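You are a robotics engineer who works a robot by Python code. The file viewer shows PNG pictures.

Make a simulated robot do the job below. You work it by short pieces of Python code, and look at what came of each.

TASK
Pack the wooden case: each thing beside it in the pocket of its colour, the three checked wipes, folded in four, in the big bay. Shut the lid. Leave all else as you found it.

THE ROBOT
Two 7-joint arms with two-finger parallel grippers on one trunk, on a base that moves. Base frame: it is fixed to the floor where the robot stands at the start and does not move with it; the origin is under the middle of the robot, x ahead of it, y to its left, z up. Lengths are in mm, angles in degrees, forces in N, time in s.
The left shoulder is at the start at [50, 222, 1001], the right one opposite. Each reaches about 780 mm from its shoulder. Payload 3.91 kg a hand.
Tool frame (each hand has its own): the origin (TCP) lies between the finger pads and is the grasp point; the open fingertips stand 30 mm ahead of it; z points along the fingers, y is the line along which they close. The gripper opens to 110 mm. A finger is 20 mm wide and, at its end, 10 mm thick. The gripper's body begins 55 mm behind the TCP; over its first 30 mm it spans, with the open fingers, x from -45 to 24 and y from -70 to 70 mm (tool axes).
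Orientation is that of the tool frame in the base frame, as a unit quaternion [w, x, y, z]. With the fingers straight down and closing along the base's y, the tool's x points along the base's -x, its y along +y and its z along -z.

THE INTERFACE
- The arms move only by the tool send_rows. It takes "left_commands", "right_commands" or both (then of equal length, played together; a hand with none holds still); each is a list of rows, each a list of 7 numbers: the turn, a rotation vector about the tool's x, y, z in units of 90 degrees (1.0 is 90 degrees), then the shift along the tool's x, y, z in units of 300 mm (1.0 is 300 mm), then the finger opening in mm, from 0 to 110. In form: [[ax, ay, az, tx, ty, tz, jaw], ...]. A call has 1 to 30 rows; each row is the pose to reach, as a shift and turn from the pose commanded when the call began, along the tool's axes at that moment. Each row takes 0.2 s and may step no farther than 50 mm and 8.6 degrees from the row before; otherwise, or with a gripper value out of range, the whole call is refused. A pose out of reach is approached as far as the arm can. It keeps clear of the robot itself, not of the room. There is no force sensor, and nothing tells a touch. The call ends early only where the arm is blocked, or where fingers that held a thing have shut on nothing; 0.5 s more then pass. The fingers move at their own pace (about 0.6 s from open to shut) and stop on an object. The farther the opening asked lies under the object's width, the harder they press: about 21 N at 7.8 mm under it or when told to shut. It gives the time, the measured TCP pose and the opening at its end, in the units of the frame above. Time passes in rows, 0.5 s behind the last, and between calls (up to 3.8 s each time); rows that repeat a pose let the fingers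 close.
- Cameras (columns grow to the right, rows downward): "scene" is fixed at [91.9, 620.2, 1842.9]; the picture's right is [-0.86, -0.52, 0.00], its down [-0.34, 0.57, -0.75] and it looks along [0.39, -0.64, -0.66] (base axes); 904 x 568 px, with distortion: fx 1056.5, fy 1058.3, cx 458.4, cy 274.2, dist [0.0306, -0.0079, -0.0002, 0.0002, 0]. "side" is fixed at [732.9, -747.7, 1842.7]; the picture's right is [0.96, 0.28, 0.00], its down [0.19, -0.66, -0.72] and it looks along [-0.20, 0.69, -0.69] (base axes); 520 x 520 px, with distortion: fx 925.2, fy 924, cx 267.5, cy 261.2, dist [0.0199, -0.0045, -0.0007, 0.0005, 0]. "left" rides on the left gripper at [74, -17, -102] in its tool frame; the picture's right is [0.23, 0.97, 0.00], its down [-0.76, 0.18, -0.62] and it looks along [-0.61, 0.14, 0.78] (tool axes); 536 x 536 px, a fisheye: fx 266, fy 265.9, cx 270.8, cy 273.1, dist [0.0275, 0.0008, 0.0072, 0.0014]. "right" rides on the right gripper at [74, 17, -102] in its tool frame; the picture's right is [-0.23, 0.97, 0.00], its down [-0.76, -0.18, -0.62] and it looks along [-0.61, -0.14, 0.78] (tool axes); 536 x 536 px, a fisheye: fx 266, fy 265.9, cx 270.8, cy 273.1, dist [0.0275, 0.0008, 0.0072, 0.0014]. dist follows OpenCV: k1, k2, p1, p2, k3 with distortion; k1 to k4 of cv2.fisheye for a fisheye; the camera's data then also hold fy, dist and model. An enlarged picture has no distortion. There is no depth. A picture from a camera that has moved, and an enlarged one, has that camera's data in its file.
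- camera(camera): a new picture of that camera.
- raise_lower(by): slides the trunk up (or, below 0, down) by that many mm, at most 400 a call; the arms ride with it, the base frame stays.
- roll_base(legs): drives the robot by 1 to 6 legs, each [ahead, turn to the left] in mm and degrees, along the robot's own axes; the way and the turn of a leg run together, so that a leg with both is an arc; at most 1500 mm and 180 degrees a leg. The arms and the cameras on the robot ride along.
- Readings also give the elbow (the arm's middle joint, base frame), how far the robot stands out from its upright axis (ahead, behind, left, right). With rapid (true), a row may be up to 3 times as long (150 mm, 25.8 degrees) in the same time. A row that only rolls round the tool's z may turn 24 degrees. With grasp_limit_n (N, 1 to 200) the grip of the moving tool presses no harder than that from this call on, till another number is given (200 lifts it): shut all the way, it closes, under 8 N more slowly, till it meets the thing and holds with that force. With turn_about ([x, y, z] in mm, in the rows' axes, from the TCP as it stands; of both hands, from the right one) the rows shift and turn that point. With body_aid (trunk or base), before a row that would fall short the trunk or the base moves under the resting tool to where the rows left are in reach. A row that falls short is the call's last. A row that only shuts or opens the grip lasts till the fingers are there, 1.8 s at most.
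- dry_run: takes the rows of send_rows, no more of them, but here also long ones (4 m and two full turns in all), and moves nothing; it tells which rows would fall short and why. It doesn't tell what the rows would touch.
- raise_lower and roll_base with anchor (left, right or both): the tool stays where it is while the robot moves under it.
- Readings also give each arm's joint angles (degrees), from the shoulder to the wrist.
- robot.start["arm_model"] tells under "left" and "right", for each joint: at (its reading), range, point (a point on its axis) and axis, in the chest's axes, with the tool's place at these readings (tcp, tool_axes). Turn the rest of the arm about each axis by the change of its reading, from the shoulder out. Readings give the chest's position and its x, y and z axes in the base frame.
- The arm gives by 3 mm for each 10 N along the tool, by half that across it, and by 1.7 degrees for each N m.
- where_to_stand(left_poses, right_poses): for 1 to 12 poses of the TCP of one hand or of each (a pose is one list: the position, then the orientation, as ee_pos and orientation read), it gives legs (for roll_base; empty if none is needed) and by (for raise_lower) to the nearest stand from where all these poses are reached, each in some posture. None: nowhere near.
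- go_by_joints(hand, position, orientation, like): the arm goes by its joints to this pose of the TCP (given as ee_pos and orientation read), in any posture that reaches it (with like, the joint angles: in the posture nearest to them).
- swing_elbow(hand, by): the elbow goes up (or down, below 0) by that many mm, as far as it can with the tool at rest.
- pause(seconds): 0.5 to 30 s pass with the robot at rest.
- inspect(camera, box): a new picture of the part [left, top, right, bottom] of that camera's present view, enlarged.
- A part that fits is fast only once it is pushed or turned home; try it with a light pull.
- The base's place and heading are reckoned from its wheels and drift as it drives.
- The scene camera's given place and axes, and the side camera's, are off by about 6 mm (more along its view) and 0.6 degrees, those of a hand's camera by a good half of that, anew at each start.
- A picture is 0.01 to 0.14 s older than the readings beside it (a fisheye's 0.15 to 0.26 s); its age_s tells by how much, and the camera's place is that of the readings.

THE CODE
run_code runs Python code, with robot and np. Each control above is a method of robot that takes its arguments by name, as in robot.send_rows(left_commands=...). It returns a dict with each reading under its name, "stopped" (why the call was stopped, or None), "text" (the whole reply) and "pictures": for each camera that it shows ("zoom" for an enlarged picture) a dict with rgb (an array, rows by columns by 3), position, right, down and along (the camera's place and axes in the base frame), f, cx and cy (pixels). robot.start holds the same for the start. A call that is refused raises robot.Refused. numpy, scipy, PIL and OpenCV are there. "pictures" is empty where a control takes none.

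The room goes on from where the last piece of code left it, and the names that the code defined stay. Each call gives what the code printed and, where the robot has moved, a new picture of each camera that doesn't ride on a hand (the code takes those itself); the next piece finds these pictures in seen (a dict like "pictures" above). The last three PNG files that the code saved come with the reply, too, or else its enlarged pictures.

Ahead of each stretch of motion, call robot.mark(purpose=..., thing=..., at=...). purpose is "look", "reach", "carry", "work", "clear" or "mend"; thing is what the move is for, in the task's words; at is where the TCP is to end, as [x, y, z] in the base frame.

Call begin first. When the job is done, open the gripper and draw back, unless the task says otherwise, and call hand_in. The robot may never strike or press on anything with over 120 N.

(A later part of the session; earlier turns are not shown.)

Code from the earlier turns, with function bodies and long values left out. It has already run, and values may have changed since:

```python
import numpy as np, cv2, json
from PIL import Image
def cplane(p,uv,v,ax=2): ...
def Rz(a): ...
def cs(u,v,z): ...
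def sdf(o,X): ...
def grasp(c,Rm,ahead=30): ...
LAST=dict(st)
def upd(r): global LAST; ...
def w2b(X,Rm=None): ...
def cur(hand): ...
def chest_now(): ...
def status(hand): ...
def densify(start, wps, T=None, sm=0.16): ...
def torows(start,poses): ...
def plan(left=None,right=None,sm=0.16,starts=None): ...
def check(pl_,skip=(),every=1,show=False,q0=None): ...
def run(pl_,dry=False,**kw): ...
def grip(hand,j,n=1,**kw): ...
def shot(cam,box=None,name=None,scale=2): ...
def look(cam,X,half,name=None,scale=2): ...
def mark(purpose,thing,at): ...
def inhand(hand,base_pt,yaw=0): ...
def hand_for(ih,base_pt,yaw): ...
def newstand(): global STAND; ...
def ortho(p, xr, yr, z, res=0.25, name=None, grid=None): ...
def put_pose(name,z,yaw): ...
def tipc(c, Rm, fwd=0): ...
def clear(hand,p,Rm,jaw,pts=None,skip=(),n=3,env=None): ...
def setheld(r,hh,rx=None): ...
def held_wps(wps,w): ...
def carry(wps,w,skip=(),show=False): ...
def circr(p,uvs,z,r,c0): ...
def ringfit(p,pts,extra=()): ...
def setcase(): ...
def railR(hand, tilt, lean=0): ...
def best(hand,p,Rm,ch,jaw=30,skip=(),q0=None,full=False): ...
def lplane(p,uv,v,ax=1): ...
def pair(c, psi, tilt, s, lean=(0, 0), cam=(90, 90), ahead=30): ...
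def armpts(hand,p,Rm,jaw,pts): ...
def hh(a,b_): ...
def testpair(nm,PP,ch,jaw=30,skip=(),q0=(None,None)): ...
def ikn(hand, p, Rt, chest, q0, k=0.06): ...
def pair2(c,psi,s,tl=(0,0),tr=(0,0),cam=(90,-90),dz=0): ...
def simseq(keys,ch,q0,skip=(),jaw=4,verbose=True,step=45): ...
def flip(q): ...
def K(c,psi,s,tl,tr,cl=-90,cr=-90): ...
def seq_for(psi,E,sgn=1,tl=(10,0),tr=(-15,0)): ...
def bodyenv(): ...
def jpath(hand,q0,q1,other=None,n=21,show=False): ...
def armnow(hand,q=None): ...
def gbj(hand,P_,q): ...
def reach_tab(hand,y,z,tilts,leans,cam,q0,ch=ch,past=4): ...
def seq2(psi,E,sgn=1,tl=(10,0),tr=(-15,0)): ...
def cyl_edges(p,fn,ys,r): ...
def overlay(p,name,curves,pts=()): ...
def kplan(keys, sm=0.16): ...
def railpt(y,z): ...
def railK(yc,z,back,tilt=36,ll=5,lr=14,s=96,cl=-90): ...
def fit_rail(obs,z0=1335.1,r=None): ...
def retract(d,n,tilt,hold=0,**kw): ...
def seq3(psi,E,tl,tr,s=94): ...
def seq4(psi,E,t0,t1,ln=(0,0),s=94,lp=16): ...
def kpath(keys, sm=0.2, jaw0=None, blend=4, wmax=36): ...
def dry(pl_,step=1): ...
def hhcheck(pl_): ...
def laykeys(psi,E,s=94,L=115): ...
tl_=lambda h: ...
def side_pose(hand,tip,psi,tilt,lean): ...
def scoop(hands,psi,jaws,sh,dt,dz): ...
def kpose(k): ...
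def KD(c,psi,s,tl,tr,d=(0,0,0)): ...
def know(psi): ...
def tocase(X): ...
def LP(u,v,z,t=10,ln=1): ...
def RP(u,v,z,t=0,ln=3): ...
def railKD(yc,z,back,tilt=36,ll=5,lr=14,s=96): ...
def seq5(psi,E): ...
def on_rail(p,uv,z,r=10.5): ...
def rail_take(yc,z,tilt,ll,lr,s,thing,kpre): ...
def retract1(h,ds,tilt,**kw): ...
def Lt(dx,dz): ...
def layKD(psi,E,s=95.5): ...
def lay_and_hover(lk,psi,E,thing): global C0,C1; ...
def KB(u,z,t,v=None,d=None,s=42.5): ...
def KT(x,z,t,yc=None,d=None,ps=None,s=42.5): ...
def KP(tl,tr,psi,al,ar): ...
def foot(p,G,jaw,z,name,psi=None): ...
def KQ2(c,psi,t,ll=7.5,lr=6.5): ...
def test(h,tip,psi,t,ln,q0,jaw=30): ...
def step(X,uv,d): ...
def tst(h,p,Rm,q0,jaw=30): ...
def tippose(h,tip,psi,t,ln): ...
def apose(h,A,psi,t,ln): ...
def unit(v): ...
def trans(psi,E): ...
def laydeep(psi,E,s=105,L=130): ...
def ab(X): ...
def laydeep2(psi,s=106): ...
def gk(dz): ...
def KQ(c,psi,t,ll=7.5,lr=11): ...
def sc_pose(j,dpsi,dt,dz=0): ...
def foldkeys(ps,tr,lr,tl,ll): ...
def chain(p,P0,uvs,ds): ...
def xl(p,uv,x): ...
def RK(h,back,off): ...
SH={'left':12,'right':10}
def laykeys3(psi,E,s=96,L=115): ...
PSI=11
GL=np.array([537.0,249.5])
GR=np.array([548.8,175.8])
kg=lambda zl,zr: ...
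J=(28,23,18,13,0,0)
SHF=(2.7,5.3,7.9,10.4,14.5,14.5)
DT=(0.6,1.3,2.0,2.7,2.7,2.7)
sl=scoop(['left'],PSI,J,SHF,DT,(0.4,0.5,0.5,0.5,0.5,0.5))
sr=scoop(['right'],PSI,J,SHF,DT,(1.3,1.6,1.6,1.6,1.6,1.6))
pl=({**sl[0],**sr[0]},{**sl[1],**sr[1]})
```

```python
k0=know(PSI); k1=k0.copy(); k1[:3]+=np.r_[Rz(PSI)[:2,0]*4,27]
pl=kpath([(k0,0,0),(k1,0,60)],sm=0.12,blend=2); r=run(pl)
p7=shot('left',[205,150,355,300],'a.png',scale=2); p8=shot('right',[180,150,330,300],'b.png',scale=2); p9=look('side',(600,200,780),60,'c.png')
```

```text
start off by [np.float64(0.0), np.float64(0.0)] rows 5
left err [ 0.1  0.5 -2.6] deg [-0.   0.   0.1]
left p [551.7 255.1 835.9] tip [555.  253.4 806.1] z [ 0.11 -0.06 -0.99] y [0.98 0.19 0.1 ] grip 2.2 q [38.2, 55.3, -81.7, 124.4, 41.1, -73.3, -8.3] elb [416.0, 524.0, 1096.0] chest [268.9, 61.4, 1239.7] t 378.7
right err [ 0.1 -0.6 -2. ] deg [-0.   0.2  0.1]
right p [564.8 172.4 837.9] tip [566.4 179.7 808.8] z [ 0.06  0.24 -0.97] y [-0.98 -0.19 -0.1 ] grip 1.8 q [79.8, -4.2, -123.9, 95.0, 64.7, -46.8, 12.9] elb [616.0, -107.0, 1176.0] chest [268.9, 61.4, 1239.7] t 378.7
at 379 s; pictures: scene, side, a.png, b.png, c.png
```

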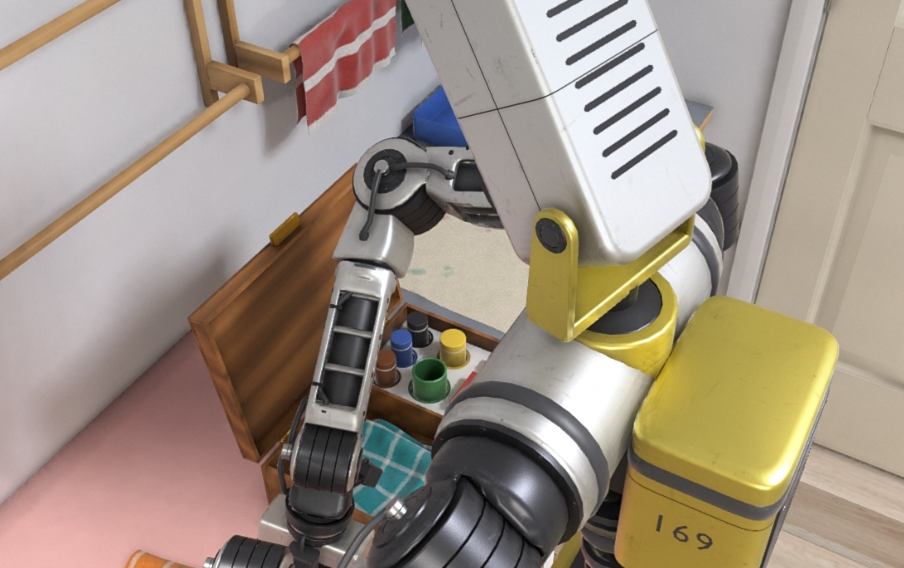

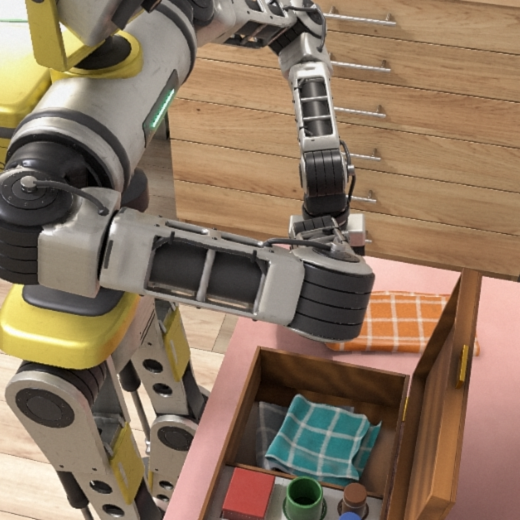

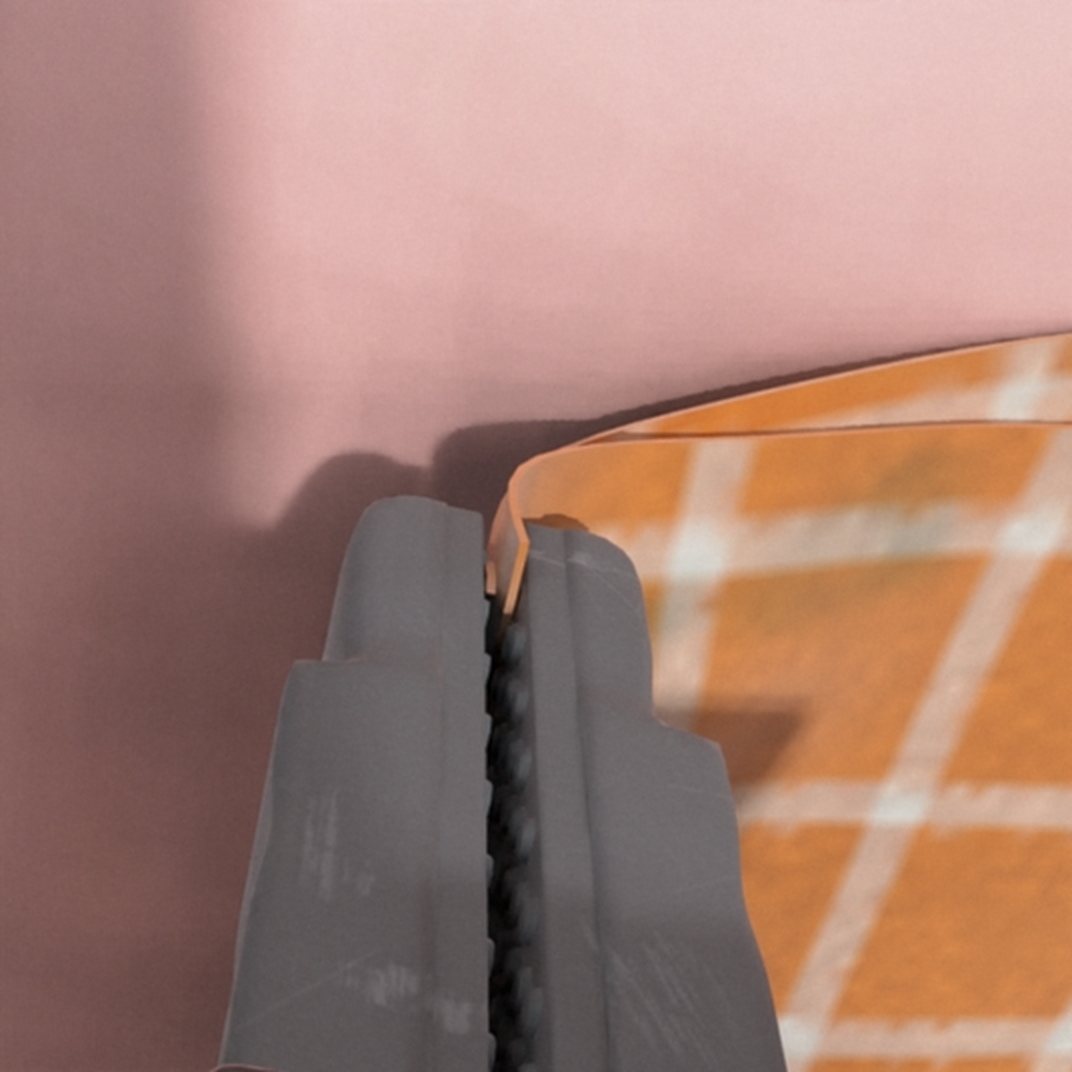

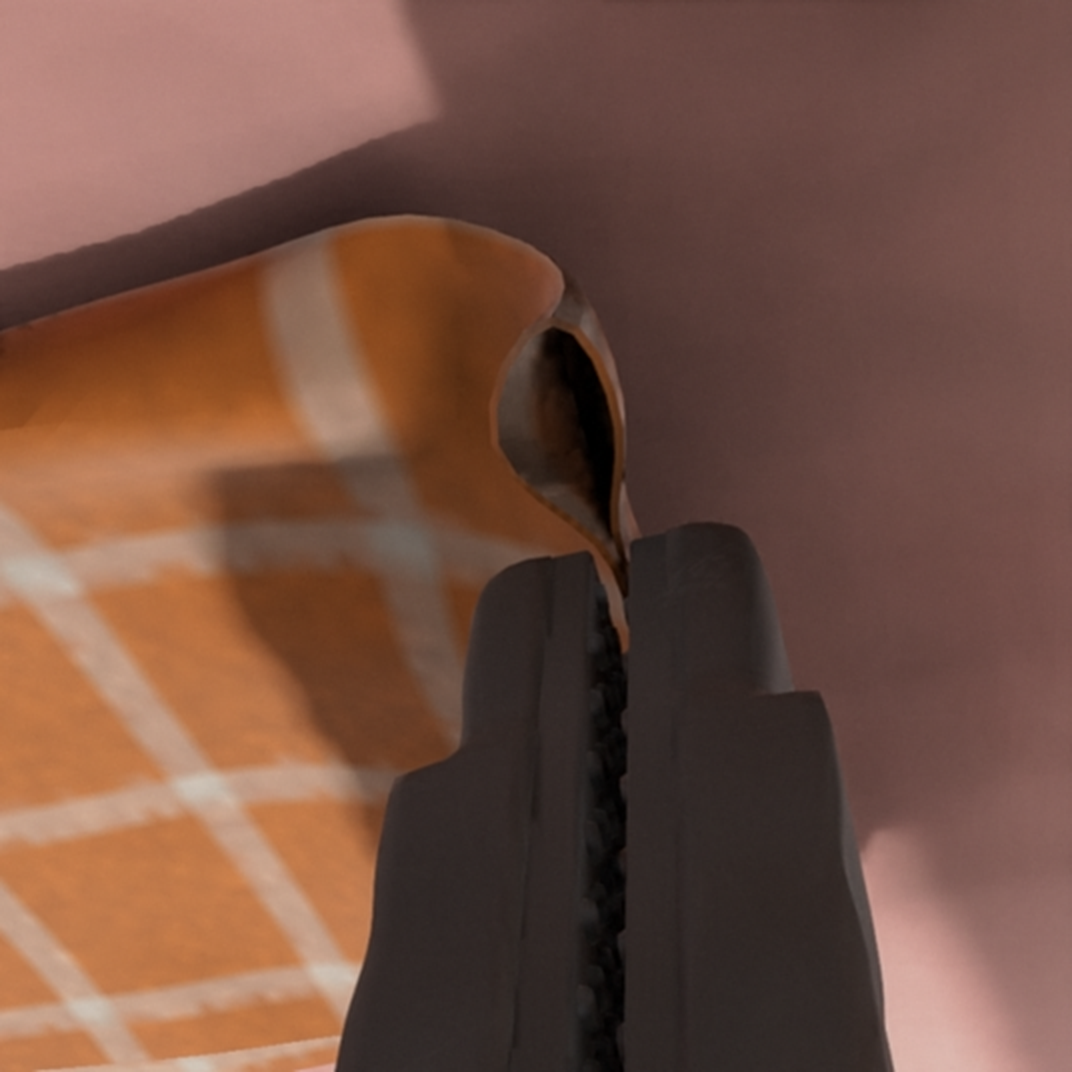

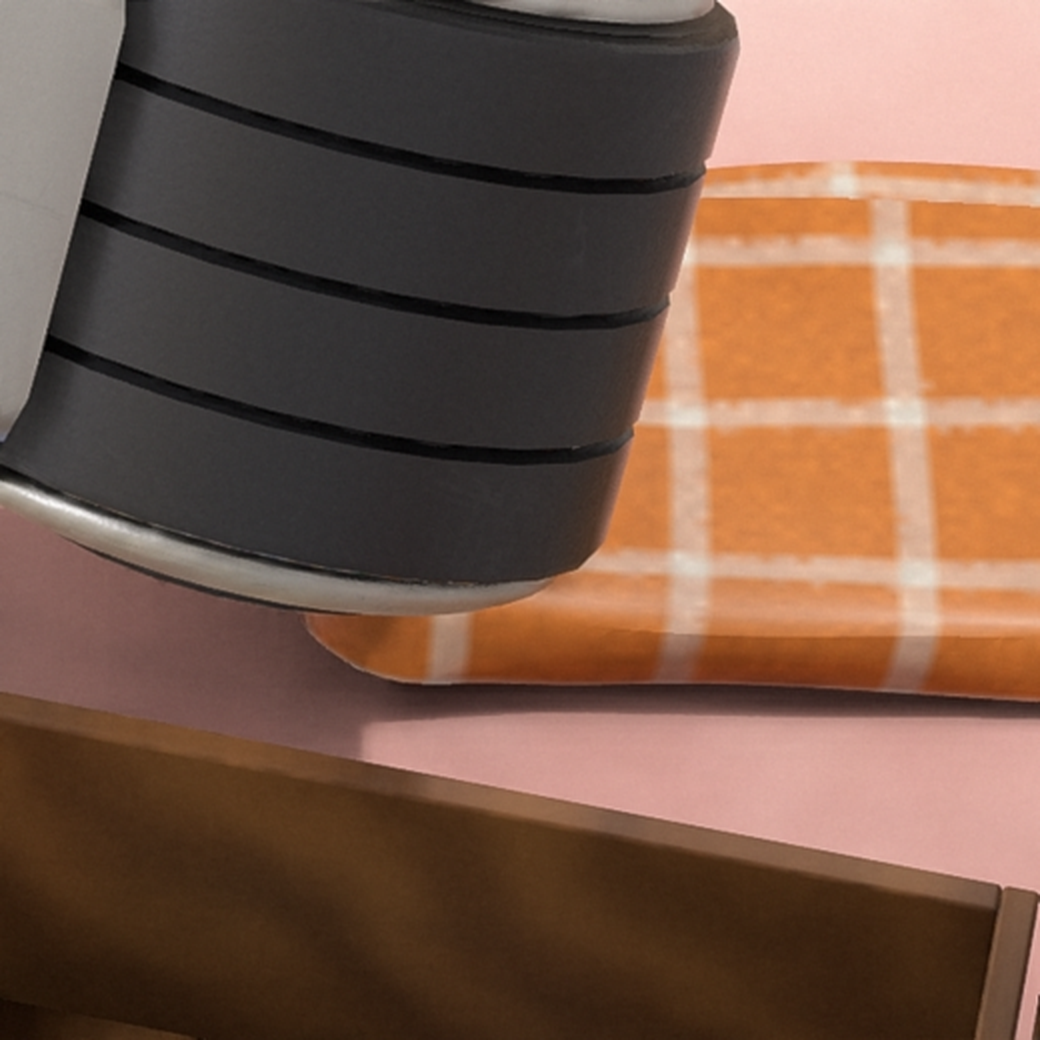

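```python
p5=shot('left',scale=2); p6=shot('right',scale=2)
A=ortho(p5,(540,820),(130,340),779.5,0.35,grid=20); B=ortho(p6,(540,820),(130,340),779.5,0.35,grid=20)
Image.fromarray(np.hstack([A,B])).save('a.png'); print(know(PSI).round(1))
```

```text
[560.7 216.5 807.5  11.   37.3   5.6   4.5   5.9  13.1  90.  -90.    1.4   0.3  -1.4]
at 379 s; pictures: a.png
```

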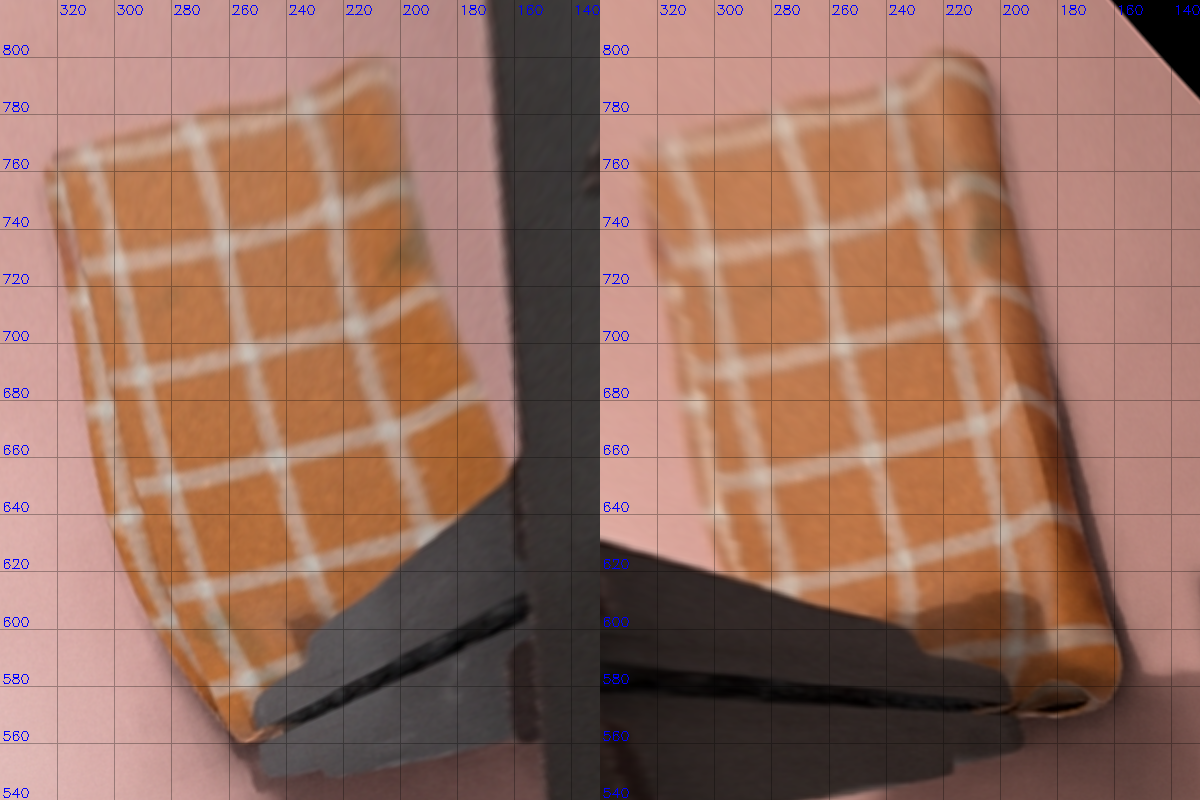

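```python
ch=chest_now(); qL=LAST['left_joint angles']; qR=LAST['right_joint angles']
for dx in (0,20,40,60):
    tl=np.array([762-dx*.96,304-dx*.28,804]); tr=np.array([781-dx*.96,230-dx*.28,805])
    for ps,tL,lL,tR,lR in ((14,8,8,12,10),(13,10,12,18,6),(10,12,17,20,3)):
        k=KP(tl,tr,ps,(tL,lL),(tR,lR)); P_=kpose(k)
        ql,sl_,al=tst('left',*P_[0],qL,0); qr,sr_,ar=tst('right',*P_[1],qR,0)
        print(dx,ps,'L',sl_,'| R',sr_,'| hh',hh(al,ar))
```

```text
0 14 L e0.0 m51 j6 [ 52.  42. -75.  81.  63. -64. -40.] [(22.7, 'fing', 'table')] | R e2.5 m0 j2 [ 63. -23. -90.  23.  71. -55. -55.] [(10.7, 'cam', 'lidL')] | hh 17.0
0 13 L e0.0 m56 j6 [ 51.  45. -75.  83.  65. -59. -42.] [(21.7, 'fing', 'table')] | R e0.0 m1 j2 [  70.  -22. -117.   32.   84.  -48.  -38.] [(18.1, 'cam', 'lidL')] | hh 17.0
0 10 L e0.0 m61 j4 [ 50.  47. -75.  83.  70. -52. -50.] [(20.6, 'fing', 'table')] | R e0.0 m0 j2 [  64.  -23. -101.   30.   61.  -55.  -33.] [(22.6, 'fing', 'table')] | hh 20.0
20 14 L e0.0 m51 j6 [ 51.  44. -75.  87.  61. -64. -36.] [(22.7, 'fing', 'table')] | R e0.0 m5 j2 [  71.  -18. -115.   37.   92.  -49.  -44.] [(5.3, 'cam', 'lidL')] | hh 17.0
20 13 L e0.0 m56 j4 [ 50.  47. -75.  88.  63. -59. -38.] [(21.7, 'fing', 'table')] | R e0.0 m5 j2 [  72.  -18. -118.   44.   79.  -48.  -28.] [(15.5, 'cam', 'lidL')] | hh 17.0
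20 10 L e0.0 m56 j4 [ 49.  50. -75.  88.  68. -52. -46.] [(20.6, 'fing', 'table')] | R e0.0 m3 j2 [  72.  -20. -119.   43.   74.  -51.  -21.] [(22.6, 'fing', 'table')] | hh 20.0
40 14 L e0.0 m51 j6 [ 50.  46. -76.  92.  59. -64. -32.] [(22.7, 'fing', 'table')] | R e0.0 m9 j2 [  73.  -14. -117.   48.   88.  -48.  -35.] [(3.4, 'cam', 'lidL')] | hh 17.0
40 13 L e0.0 m51 j4 [ 48.  49. -76.  93.  60. -59. -35.] [(21.7, 'fing', 'table')] | R e0.0 m8 j2 [  74.  -15. -119.   53.   75.  -48.  -20.] [(14.8, 'cam', 'lidL')] | hh 17.0
40 10 L e0.0 m51 j4 [ 47.  52. -76.  93.  65. -51. -42.] [(20.6, 'fing', 'table')] | R e0.0 m6 j2 [  73.  -17. -120.   52.   70.  -52.  -13.] [(22.6, 'fing', 'table')] | hh 20.0
60 14 L e0.0 m48 j4 [ 48.  48. -76.  96.  57. -65. -29.] [(22.7, 'fing', 'table')] | R e0.0 m11 j2 [  75.  -12. -118.   56.   83.  -47.  -27.] [(3.5, 'cam', 'lidL')] | hh 17.0
60 13 L e0.0 m46 j4 [ 47.  51. -76.  98.  58. -59. -31.] [(21.7, 'fing', 'table')] | R e0.0 m10 j2 [  75.  -13. -120.   61.   71.  -49.  -14.] [(15.5, 'cam', 'lidL')] | hh 17.0
60 10 L e0.0 m46 j4 [ 46.  54. -76.  98.  62. -51. -38.] [(20.6, 'fing', 'table')] | R e0.0 m8 j2 [  75.  -15. -120.   60.   67.  -53.   -7.] [(22.6, 'fing', 'table')] | hh 20.0
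at 379 s; pictures: none, as the robot has not moved
```

```python
k1=KP((558,256,866),(572.5,182.5,868),12.5,(5,6),(6,12))
pl=kpath([(know(PSI),0,0),(k1,0,85)],sm=0.14,blend=2); hhcheck(pl)
mark('work','orange checked wipe',(700,287,834)); r=run(pl)
p5=shot('left',name='b.png',scale=2); p6=shot('right',name='c.png',scale=2)
A=ortho(p5,(540,820),(130,340),779.5,0.35,grid=20); B=ortho(p6,(540,820),(130,340),779.5,0.35,grid=20)
Image.fromarray(np.hstack([A,B])).save('a.png')
```

```text
start off by [np.float64(0.0), np.float64(0.0)] rows 6
hand-hand (np.float64(15.0), 0) margins {'left': (np.float64(12.0), 'j4', 3), 'right': (np.float64(19.0), 'j2', 0)} clear {'left': (147.0, 'body', 'cL', 0), 'right': (55.1, 'cam', 'cL', 0)} end q {'left': array([ 43.,  60., -77., 132.,  50., -78.,  -7.]), 'right': array([  85.,   -2., -116.,  100.,   71.,  -54.,    9.])}
left err [ 0.  -0.4  0.9] deg [ 0.4 -0.1  0.1]
left p [554.8 258.1 896.6] tip [558.  255.8 866.9] z [ 0.11 -0.07 -0.99] y [0.97 0.22 0.09] grip 2.2 q [43.3, 59.4, -76.7, 132.7, 50.1, -79.2, -7.2] elb [417.0, 537.0, 1120.0] chest [268.9, 61.4, 1239.0] t 380.4
right err [ 0.5  0.3 -0.3] deg [0.1 0.3 0. ]
right p [571.3 176.  896.9] tip [572.8 182.8 867.7] z [ 0.05  0.23 -0.97] y [-0.97 -0.21 -0.1 ] grip 1.8 q [87.9, -3.2, -118.9, 100.1, 73.5, -50.8, 9.5] elb [622.0, -111.0, 1219.0] chest [268.9, 61.4, 1239.0] t 380.4
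at 380 s; pictures: scene, side, b.png, c.png, a.png
```

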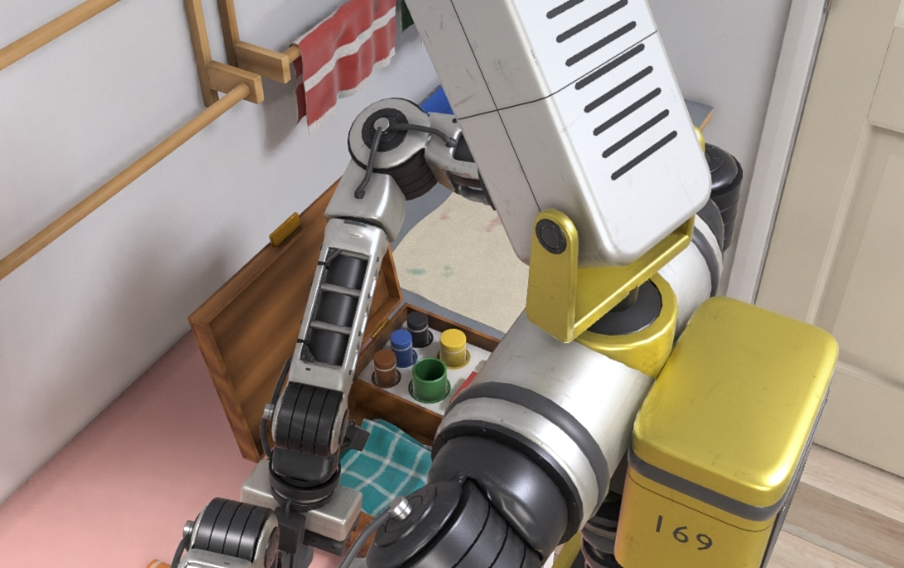

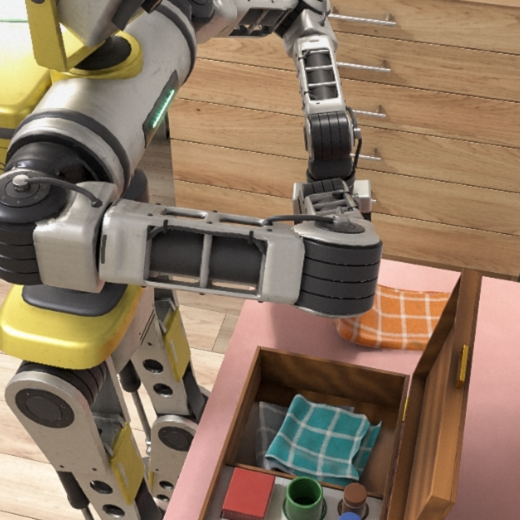

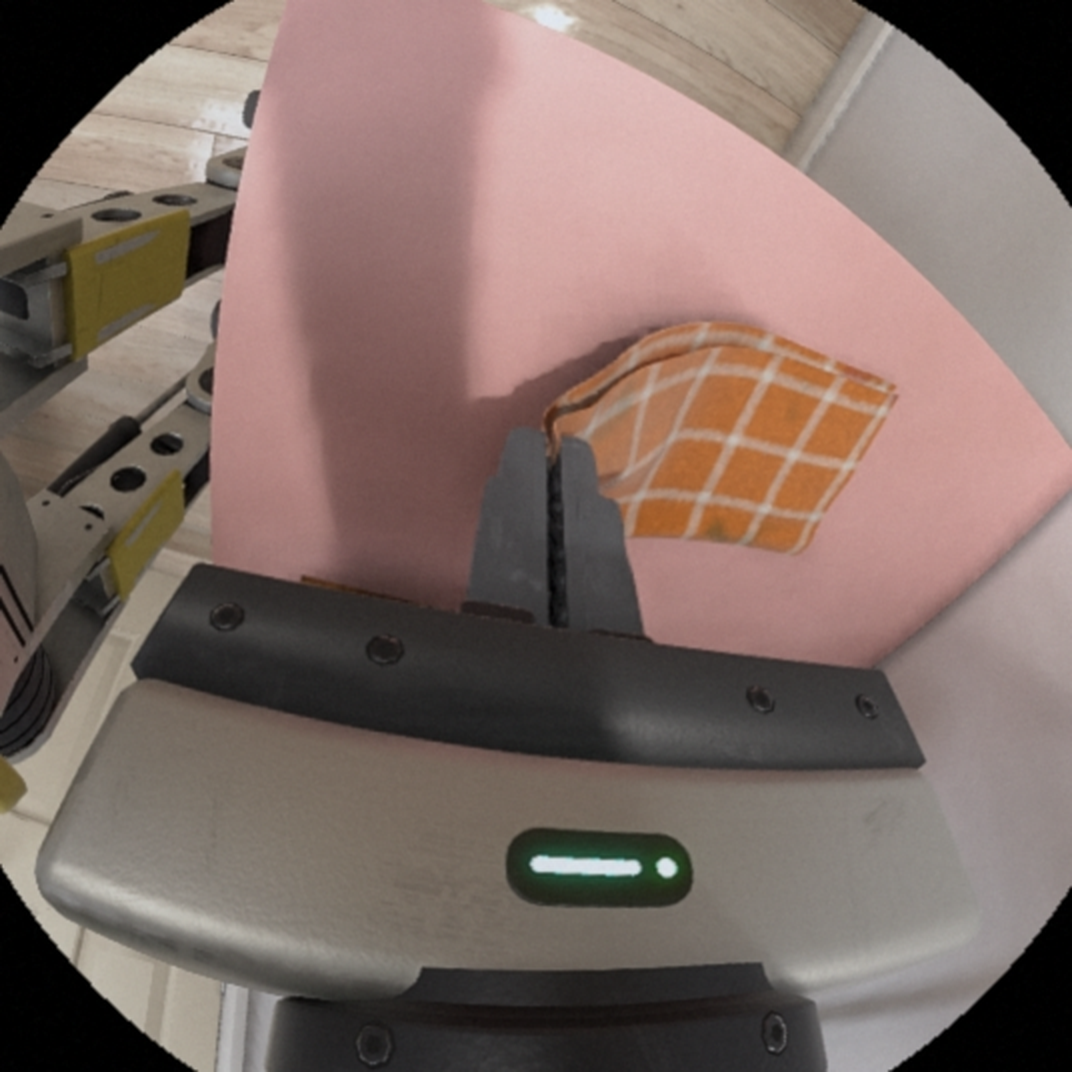

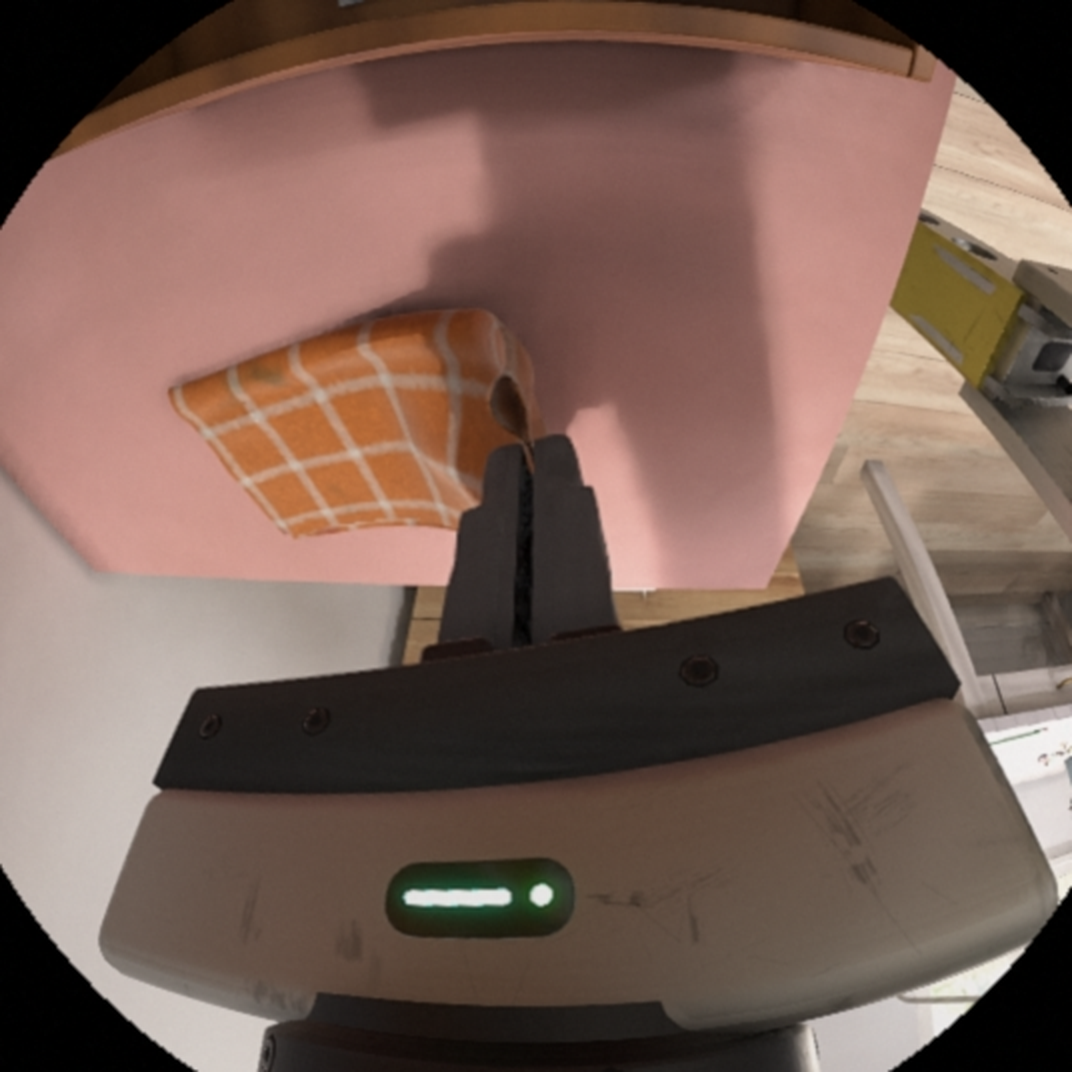

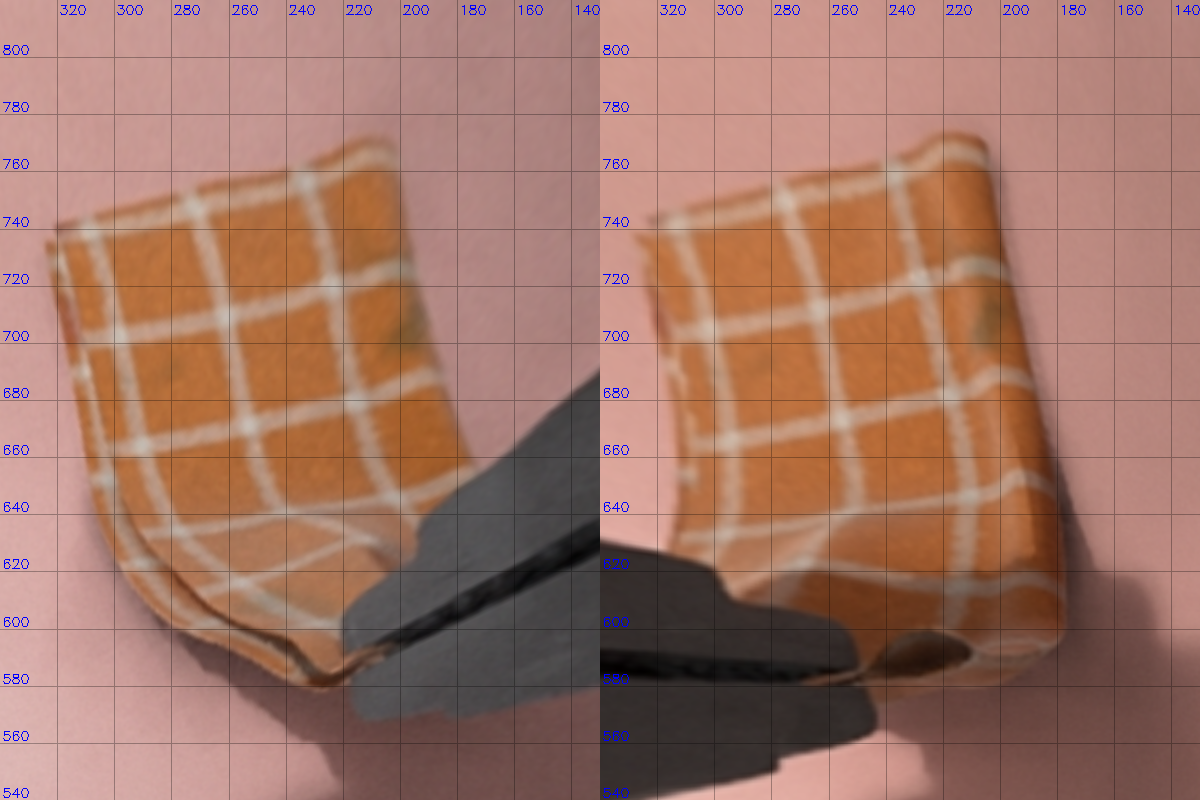

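```python
aa=np.array([0.97,0.24,0]); TL=np.array([733,307.5,0]); TR=np.array([750.5,235.5,0]); Z=np.array([0,0,1.])
def fk(d,z,ps,al,ar,dy=0): return KP(TL-aa*d+Z*z+[0,dy,0],TR-aa*d+Z*(z+1)+[0,dy,0],ps,al,ar)
keys=[(know(12.5),0,0),(fk(135,880,13,(6,8),(9,11),-3),0,100),(fk(85,876,13,(8,10),(13,9),-1),0,120),(fk(35,850,13,(9,11),(16,7)),0,120),(fk(9,823,13,(10,12),(18,6)),0,90),(fk(0,805,13,(10,12),(18,6)),0,55)]
pl=kpath(keys,sm=0.16); hhcheck(pl); dry(pl)
```

```text
start off by [np.float64(0.0), np.float64(0.0)] rows 14
Traceback (most recent call last):
  File "code272", line 5, in <module>
    pl=kpath(keys,sm=0.16); hhcheck(pl); dry(pl)
                            ~~~~~~~^^^^
  File "code101", line 31, in hhcheck
    p,Rm,j=out[h][i]; q[h],e,pts=ikn(h,p,Rm,ch,q[h]); A.append(armpts(h,p,Rm,j,pts)); Rg_=AM[h]['Rg']; g=np.minimum(q[h]-Rg_[:,0],Rg_[:,1]-q[h])
                                 ~~~^^^^^^^^^^^^^^^^
  File "code75", line 6, in ikn
    t,Rm,pts,axs=fk(hand,q,chest)
                 ~~^^^^^^^^^^^^^^
TypeError: fk() missing 2 required positional arguments: 'al' and 'ar'
at 380 s; pictures: none, as the robot has not moved
```

```python
import linecache,re
arck=fk
for n in range(1,280):
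    L_=linecache.getlines('code%d'%n)
    for i,l in enumerate(L_):
        if l.startswith('def fk(hand') :
            j=i+1
            while j<len(L_) and L_[j].startswith((' ','\t')): j+=1
            src=''.join(L_[i:j]); print(n); print(src)
exec(src)
pl=kpath(keys,sm=0.16); hhcheck(pl); dry(pl)
```

```text
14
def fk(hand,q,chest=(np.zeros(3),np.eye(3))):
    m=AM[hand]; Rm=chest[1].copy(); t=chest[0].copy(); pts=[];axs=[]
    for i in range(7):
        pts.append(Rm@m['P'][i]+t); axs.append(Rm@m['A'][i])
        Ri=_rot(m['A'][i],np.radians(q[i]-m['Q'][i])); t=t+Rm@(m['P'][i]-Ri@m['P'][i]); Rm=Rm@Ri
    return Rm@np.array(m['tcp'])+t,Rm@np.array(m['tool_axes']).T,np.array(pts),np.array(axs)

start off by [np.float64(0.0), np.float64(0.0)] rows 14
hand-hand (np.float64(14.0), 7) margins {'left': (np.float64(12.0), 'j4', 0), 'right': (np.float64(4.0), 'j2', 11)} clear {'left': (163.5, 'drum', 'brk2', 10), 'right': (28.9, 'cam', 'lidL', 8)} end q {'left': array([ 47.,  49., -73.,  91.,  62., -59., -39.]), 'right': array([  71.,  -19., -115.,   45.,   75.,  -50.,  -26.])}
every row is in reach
at 380 s; pictures: scene, side
```

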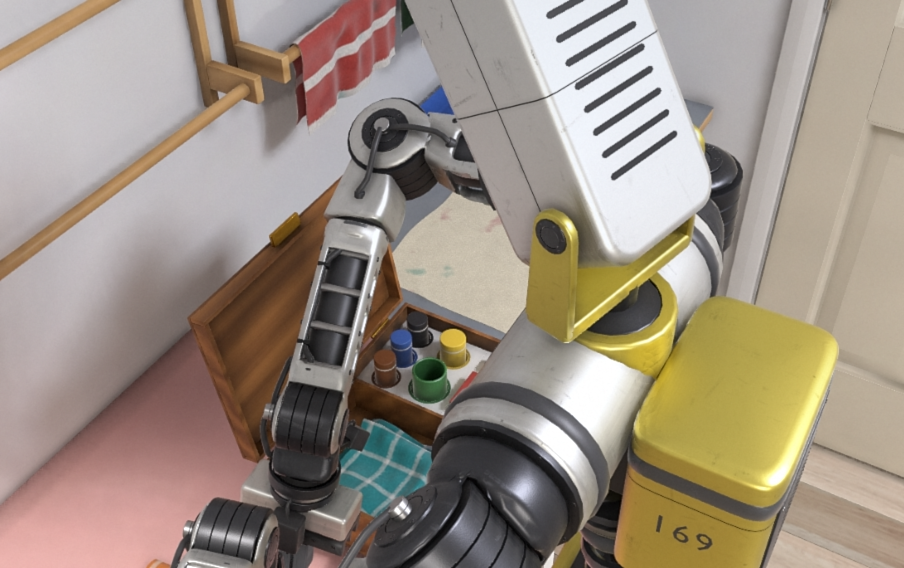

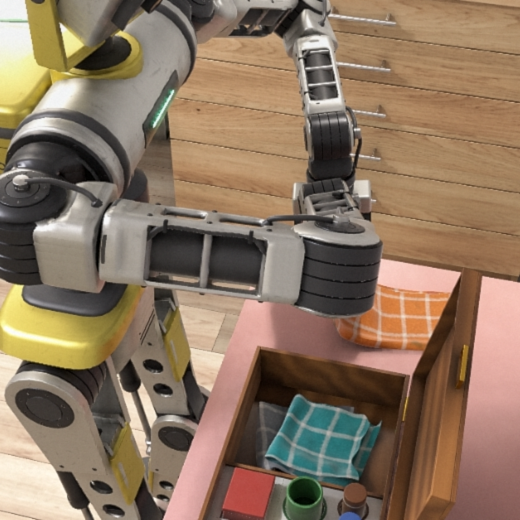

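```python
keys=[(know(12.5),0,0),(arck(135,880,13,(6,8),(9,11),-3),0,100),(arck(85,876,13,(8,10),(14,9),-1),0,120),(arck(35,850,13,(10,10.5),(18,8)),0,120),(arck(9,823,13,(11,10.5),(20,8)),0,90),(arck(0,805,13,(11,10.5),(20,8)),0,55)]
pl=kpath(keys,sm=0.16); hhcheck(pl); r=run(pl)
p5=shot('left',name='a.png',scale=2); p6=shot('right',name='b.png',scale=2); p9=look('side',(680,250,780),60,'c.png')
```

```text
start off by [np.float64(0.0), np.float64(0.0)] rows 14
hand-hand (np.float64(15.0), 0) margins {'left': (np.float64(12.0), 'j4', 0), 'right': (np.float64(7.0), 'j2', 10)} clear {'left': (166.1, 'drum', 'brk2', 11), 'right': (23.6, 'cam', 'lidL', 12)} end q {'left': array([ 48.,  49., -73.,  92.,  59., -60., -37.]), 'right': array([  71.,  -16., -115.,   49.,   71.,  -47.,  -23.])}
left err [-0.1 -0.6 -0.8] deg [-0.5  0.2 -0.1]
left p [726.2 311.  833.2] tip [732.8 306.7 804.3] z [ 0.22 -0.14 -0.96] y [0.96 0.22 0.18] grip 2.0 q [48.1, 49.0, -74.0, 91.3, 60.4, -59.2, -37.0] elb [459.0, 504.0, 1103.0] chest [268.9, 61.4, 1239.1] t 383.4
right err [ 0.5 -0.7  0.5] deg [-0.2 -0.1 -0. ]
right p [742.  228.4 834.4] tip [751.  234.7 806.5] z [ 0.3   0.21 -0.93] y [-0.92 -0.21 -0.34] grip 1.8 q [71.1, -16.1, -115.1, 49.3, 70.8, -47.4, -22.5] elb [587.0, -47.0, 1140.0] chest [268.9, 61.4, 1239.1] t 383.4
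at 383 s; pictures: scene, side, a.png, b.png, c.png
```

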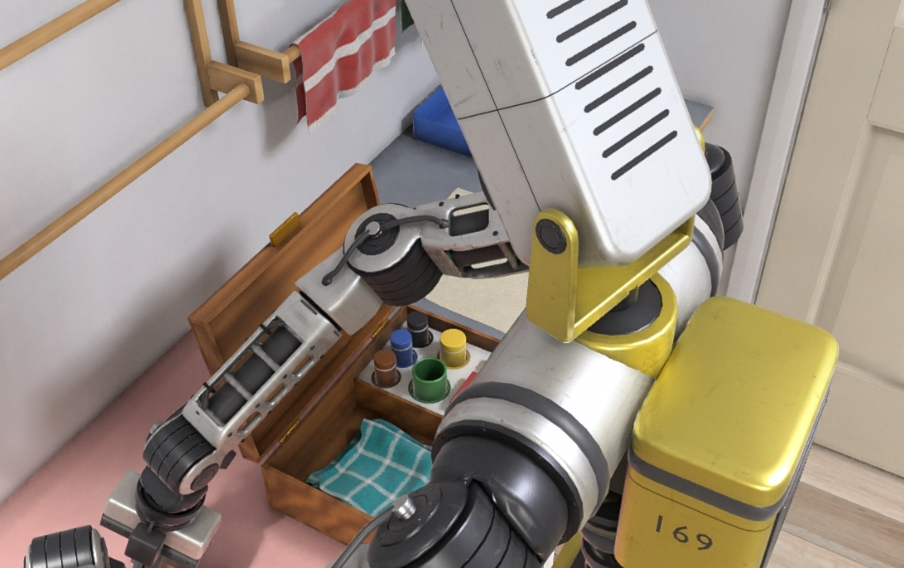

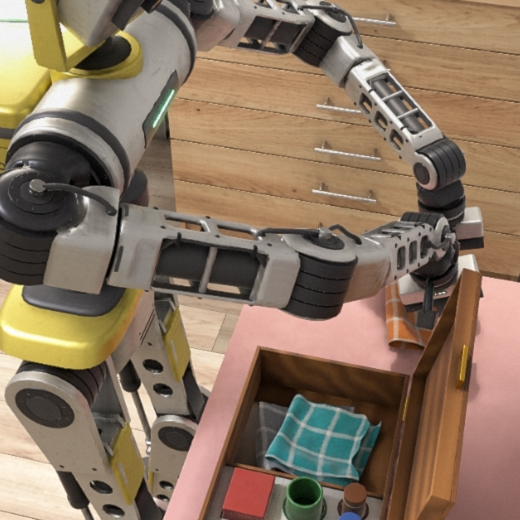

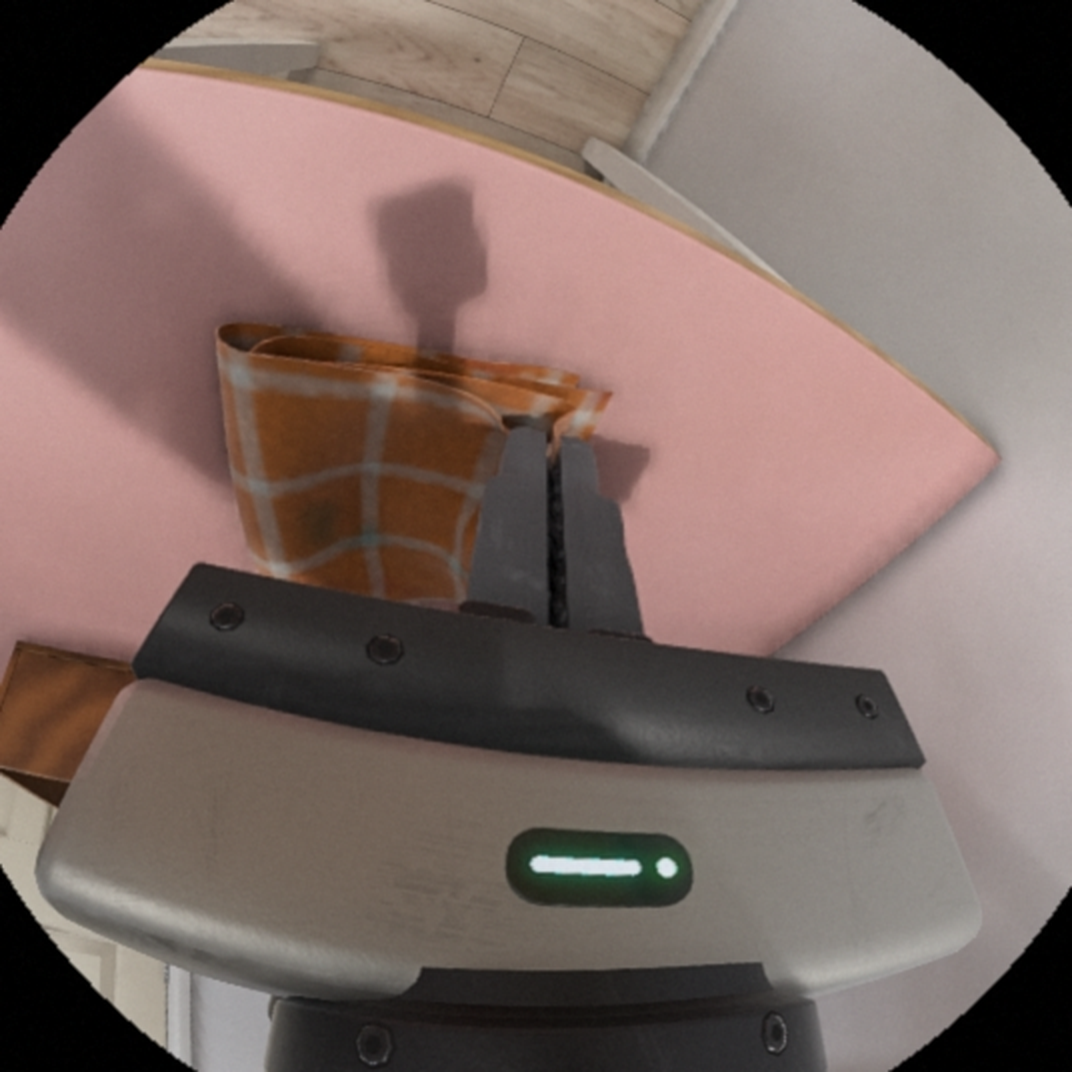

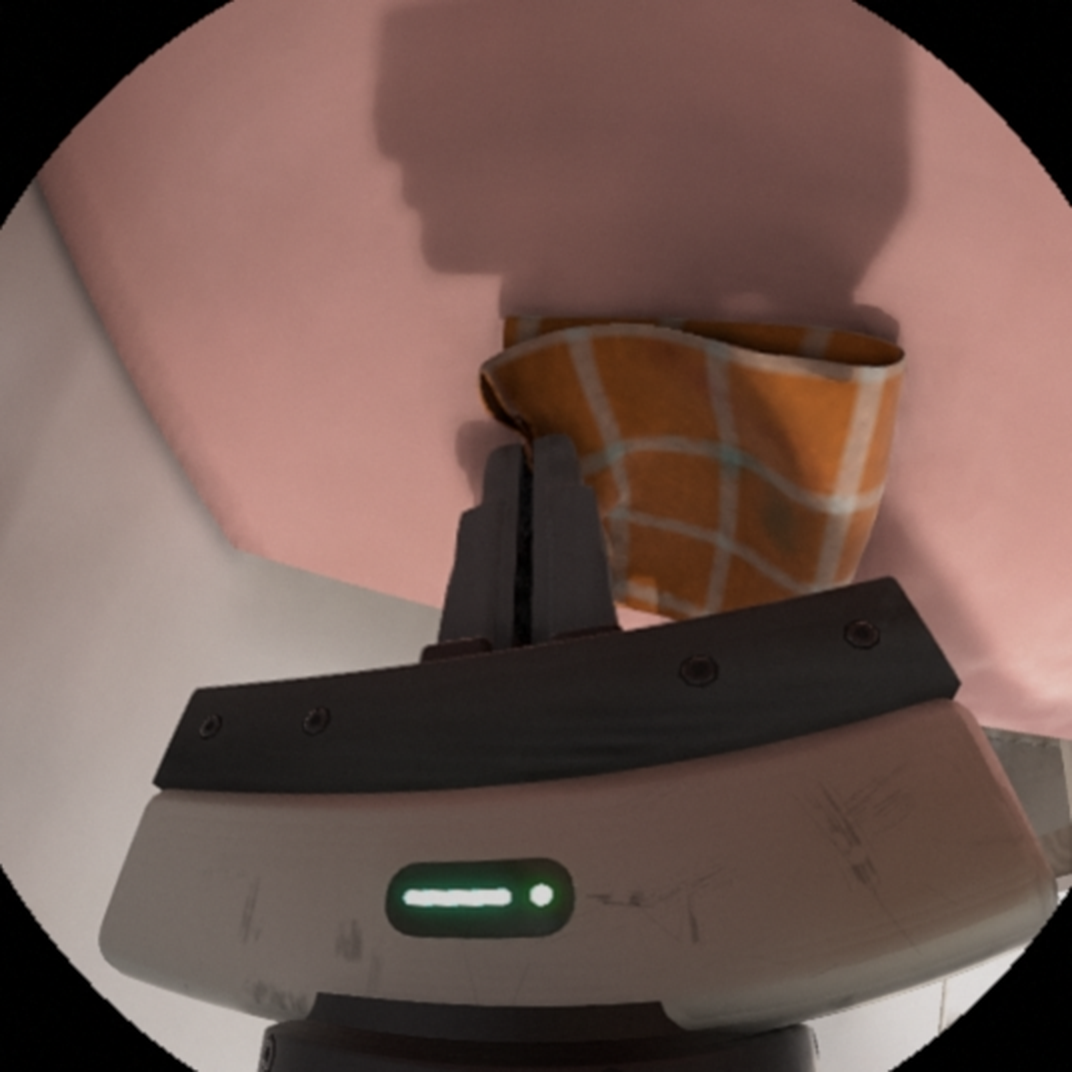

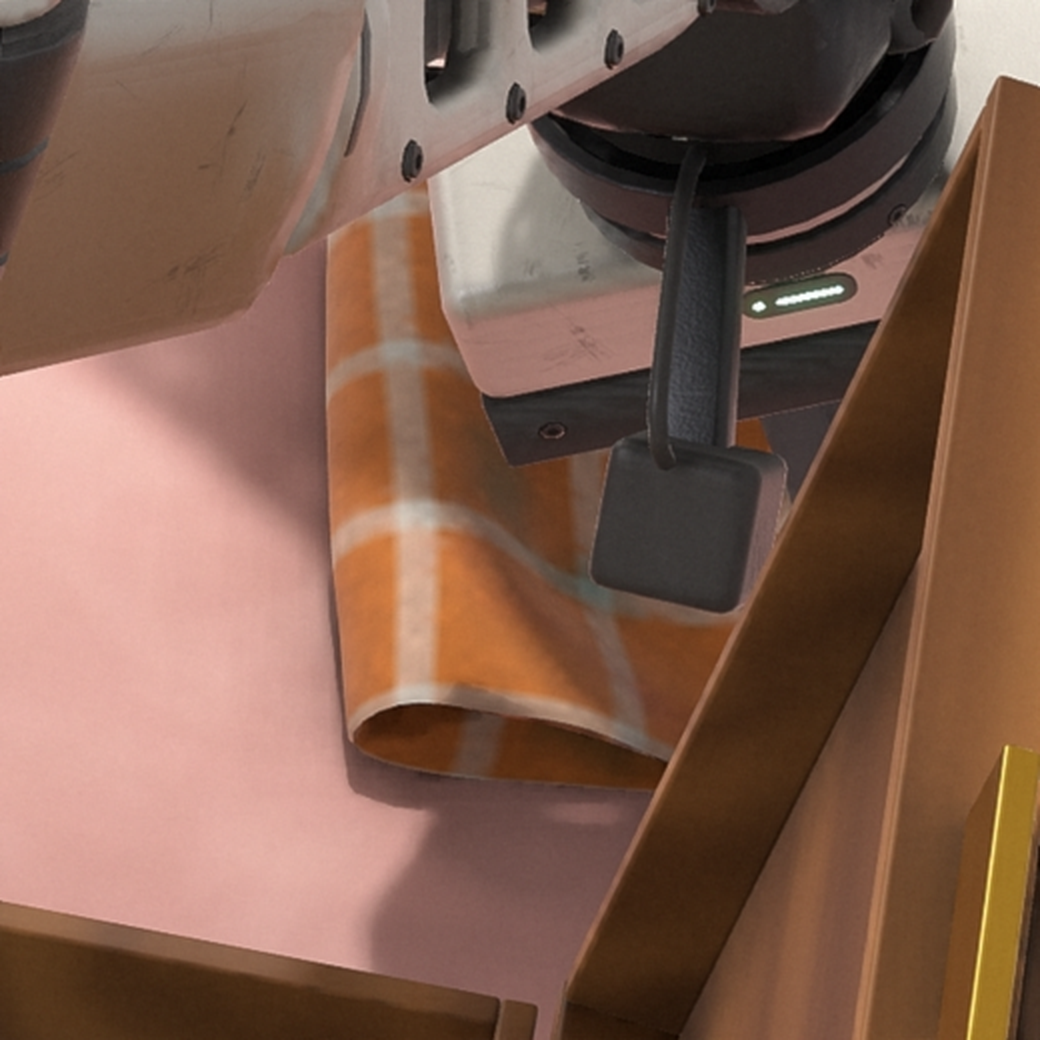

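```python
print([cplane(p9,uv,790)[:2].round(0) for uv in ((328,250),(328,400),(333,550),(352,735))],[cplane(p5,uv,790)[:2].round(0) for uv in ((216,335),(230,480),(250,560))])
tl,tr=tl_('left'),tl_('right')
WL=[side_pose('left',tl+aa*3,13,11,10.5)+(14,12),side_pose('left',tl+aa*10+Z*1,13,11,10.5)+(26,22),side_pose('left',tl+aa*14+Z*22,13,11,10.5)+(30,70),side_pose('left',(715,305,875),13,9,9)+(34,150),side_pose('left',(668,290,885),14,7,6)+(36,150),side_pose('left',(640,268,868),14,5,2)+(36,150),side_pose('left',(628,250,838),14,5,0.5)+(36,150)]
WR=[side_pose('right',tr+aa*3,13,20,8)+(14,12),side_pose('right',tr+aa*10+Z*1,13,20,8)+(26,22),side_pose('right',tr+aa*11+Z*22,13,20,8)+(30,70),side_pose('right',(700,215,890),12,18,8)+(34,200),side_pose('right',(610,130,965),8,10,8)+(36,220),side_pose('right',(570,-80,1000),4,5,5)+(36,220),side_pose('right',(570,-290,1000),2,0,0)+(36,220)]
pl=plan(left=WL,right=WR,sm=0.14); hhcheck(pl); print(len(pl[1]['left']))
```

```text
[array([635., 298.]), array([642., 261.]), array([650., 225.]), array([661., 184.])] [array([637., 313.]), array([643., 260.]), array([652., 218.])]
hand-hand (np.float64(15.0), 3) margins {'left': (np.float64(28.0), 'j4', 14), 'right': (np.float64(3.0), 'j4', 15)} clear {'left': (144.1, 'body', 'cL', 21), 'right': (22.6, 'cam', 'lidL', 5)} end q {'left': array([ 49.,  47., -79., 114.,  52., -82., -11.]), 'right': array([ 106.,   94., -110.,  131.,   87.,  -88.,  -53.])}
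22
at 383 s; pictures: none, as the robot has not moved
```

```python
WL[3:]=[side_pose('left',(735,308,870),13,9,9)+(34,150),side_pose('left',(700,298,880),13,7,6)+(36,150),side_pose('left',(670,270,865),12,5,2)+(36,150),side_pose('left',(658,248,835),12,5,0.5)+(36,150)]
WR[3:]=[side_pose('right',(700,215,890),12,18,8)+(34,200),side_pose('right',(620,130,950),8,8,8)+(36,220),side_pose('right',(615,-80,965),4,0,5)+(36,220),side_pose('right',(615,-330,965),2,-3,0)+(36,220)]
pl=plan(left=WL,right=WR,sm=0.14); hhcheck(pl); print(len(pl[1]['left']))
```

```text
hand-hand (np.float64(15.0), 3) margins {'left': (np.float64(34.0), 'j6', 14), 'right': (np.float64(6.0), 'j2', 2)} clear {'left': (133.7, 'body', 'lidL', 22), 'right': (22.6, 'cam', 'lidL', 5)} end q {'left': array([ 52.,  44., -79., 107.,  55., -81., -17.]), 'right': array([ 101.,   87., -112.,  115.,   87.,  -82.,  -62.])}
23
at 383 s; pictures: none, as the robot has not moved
```

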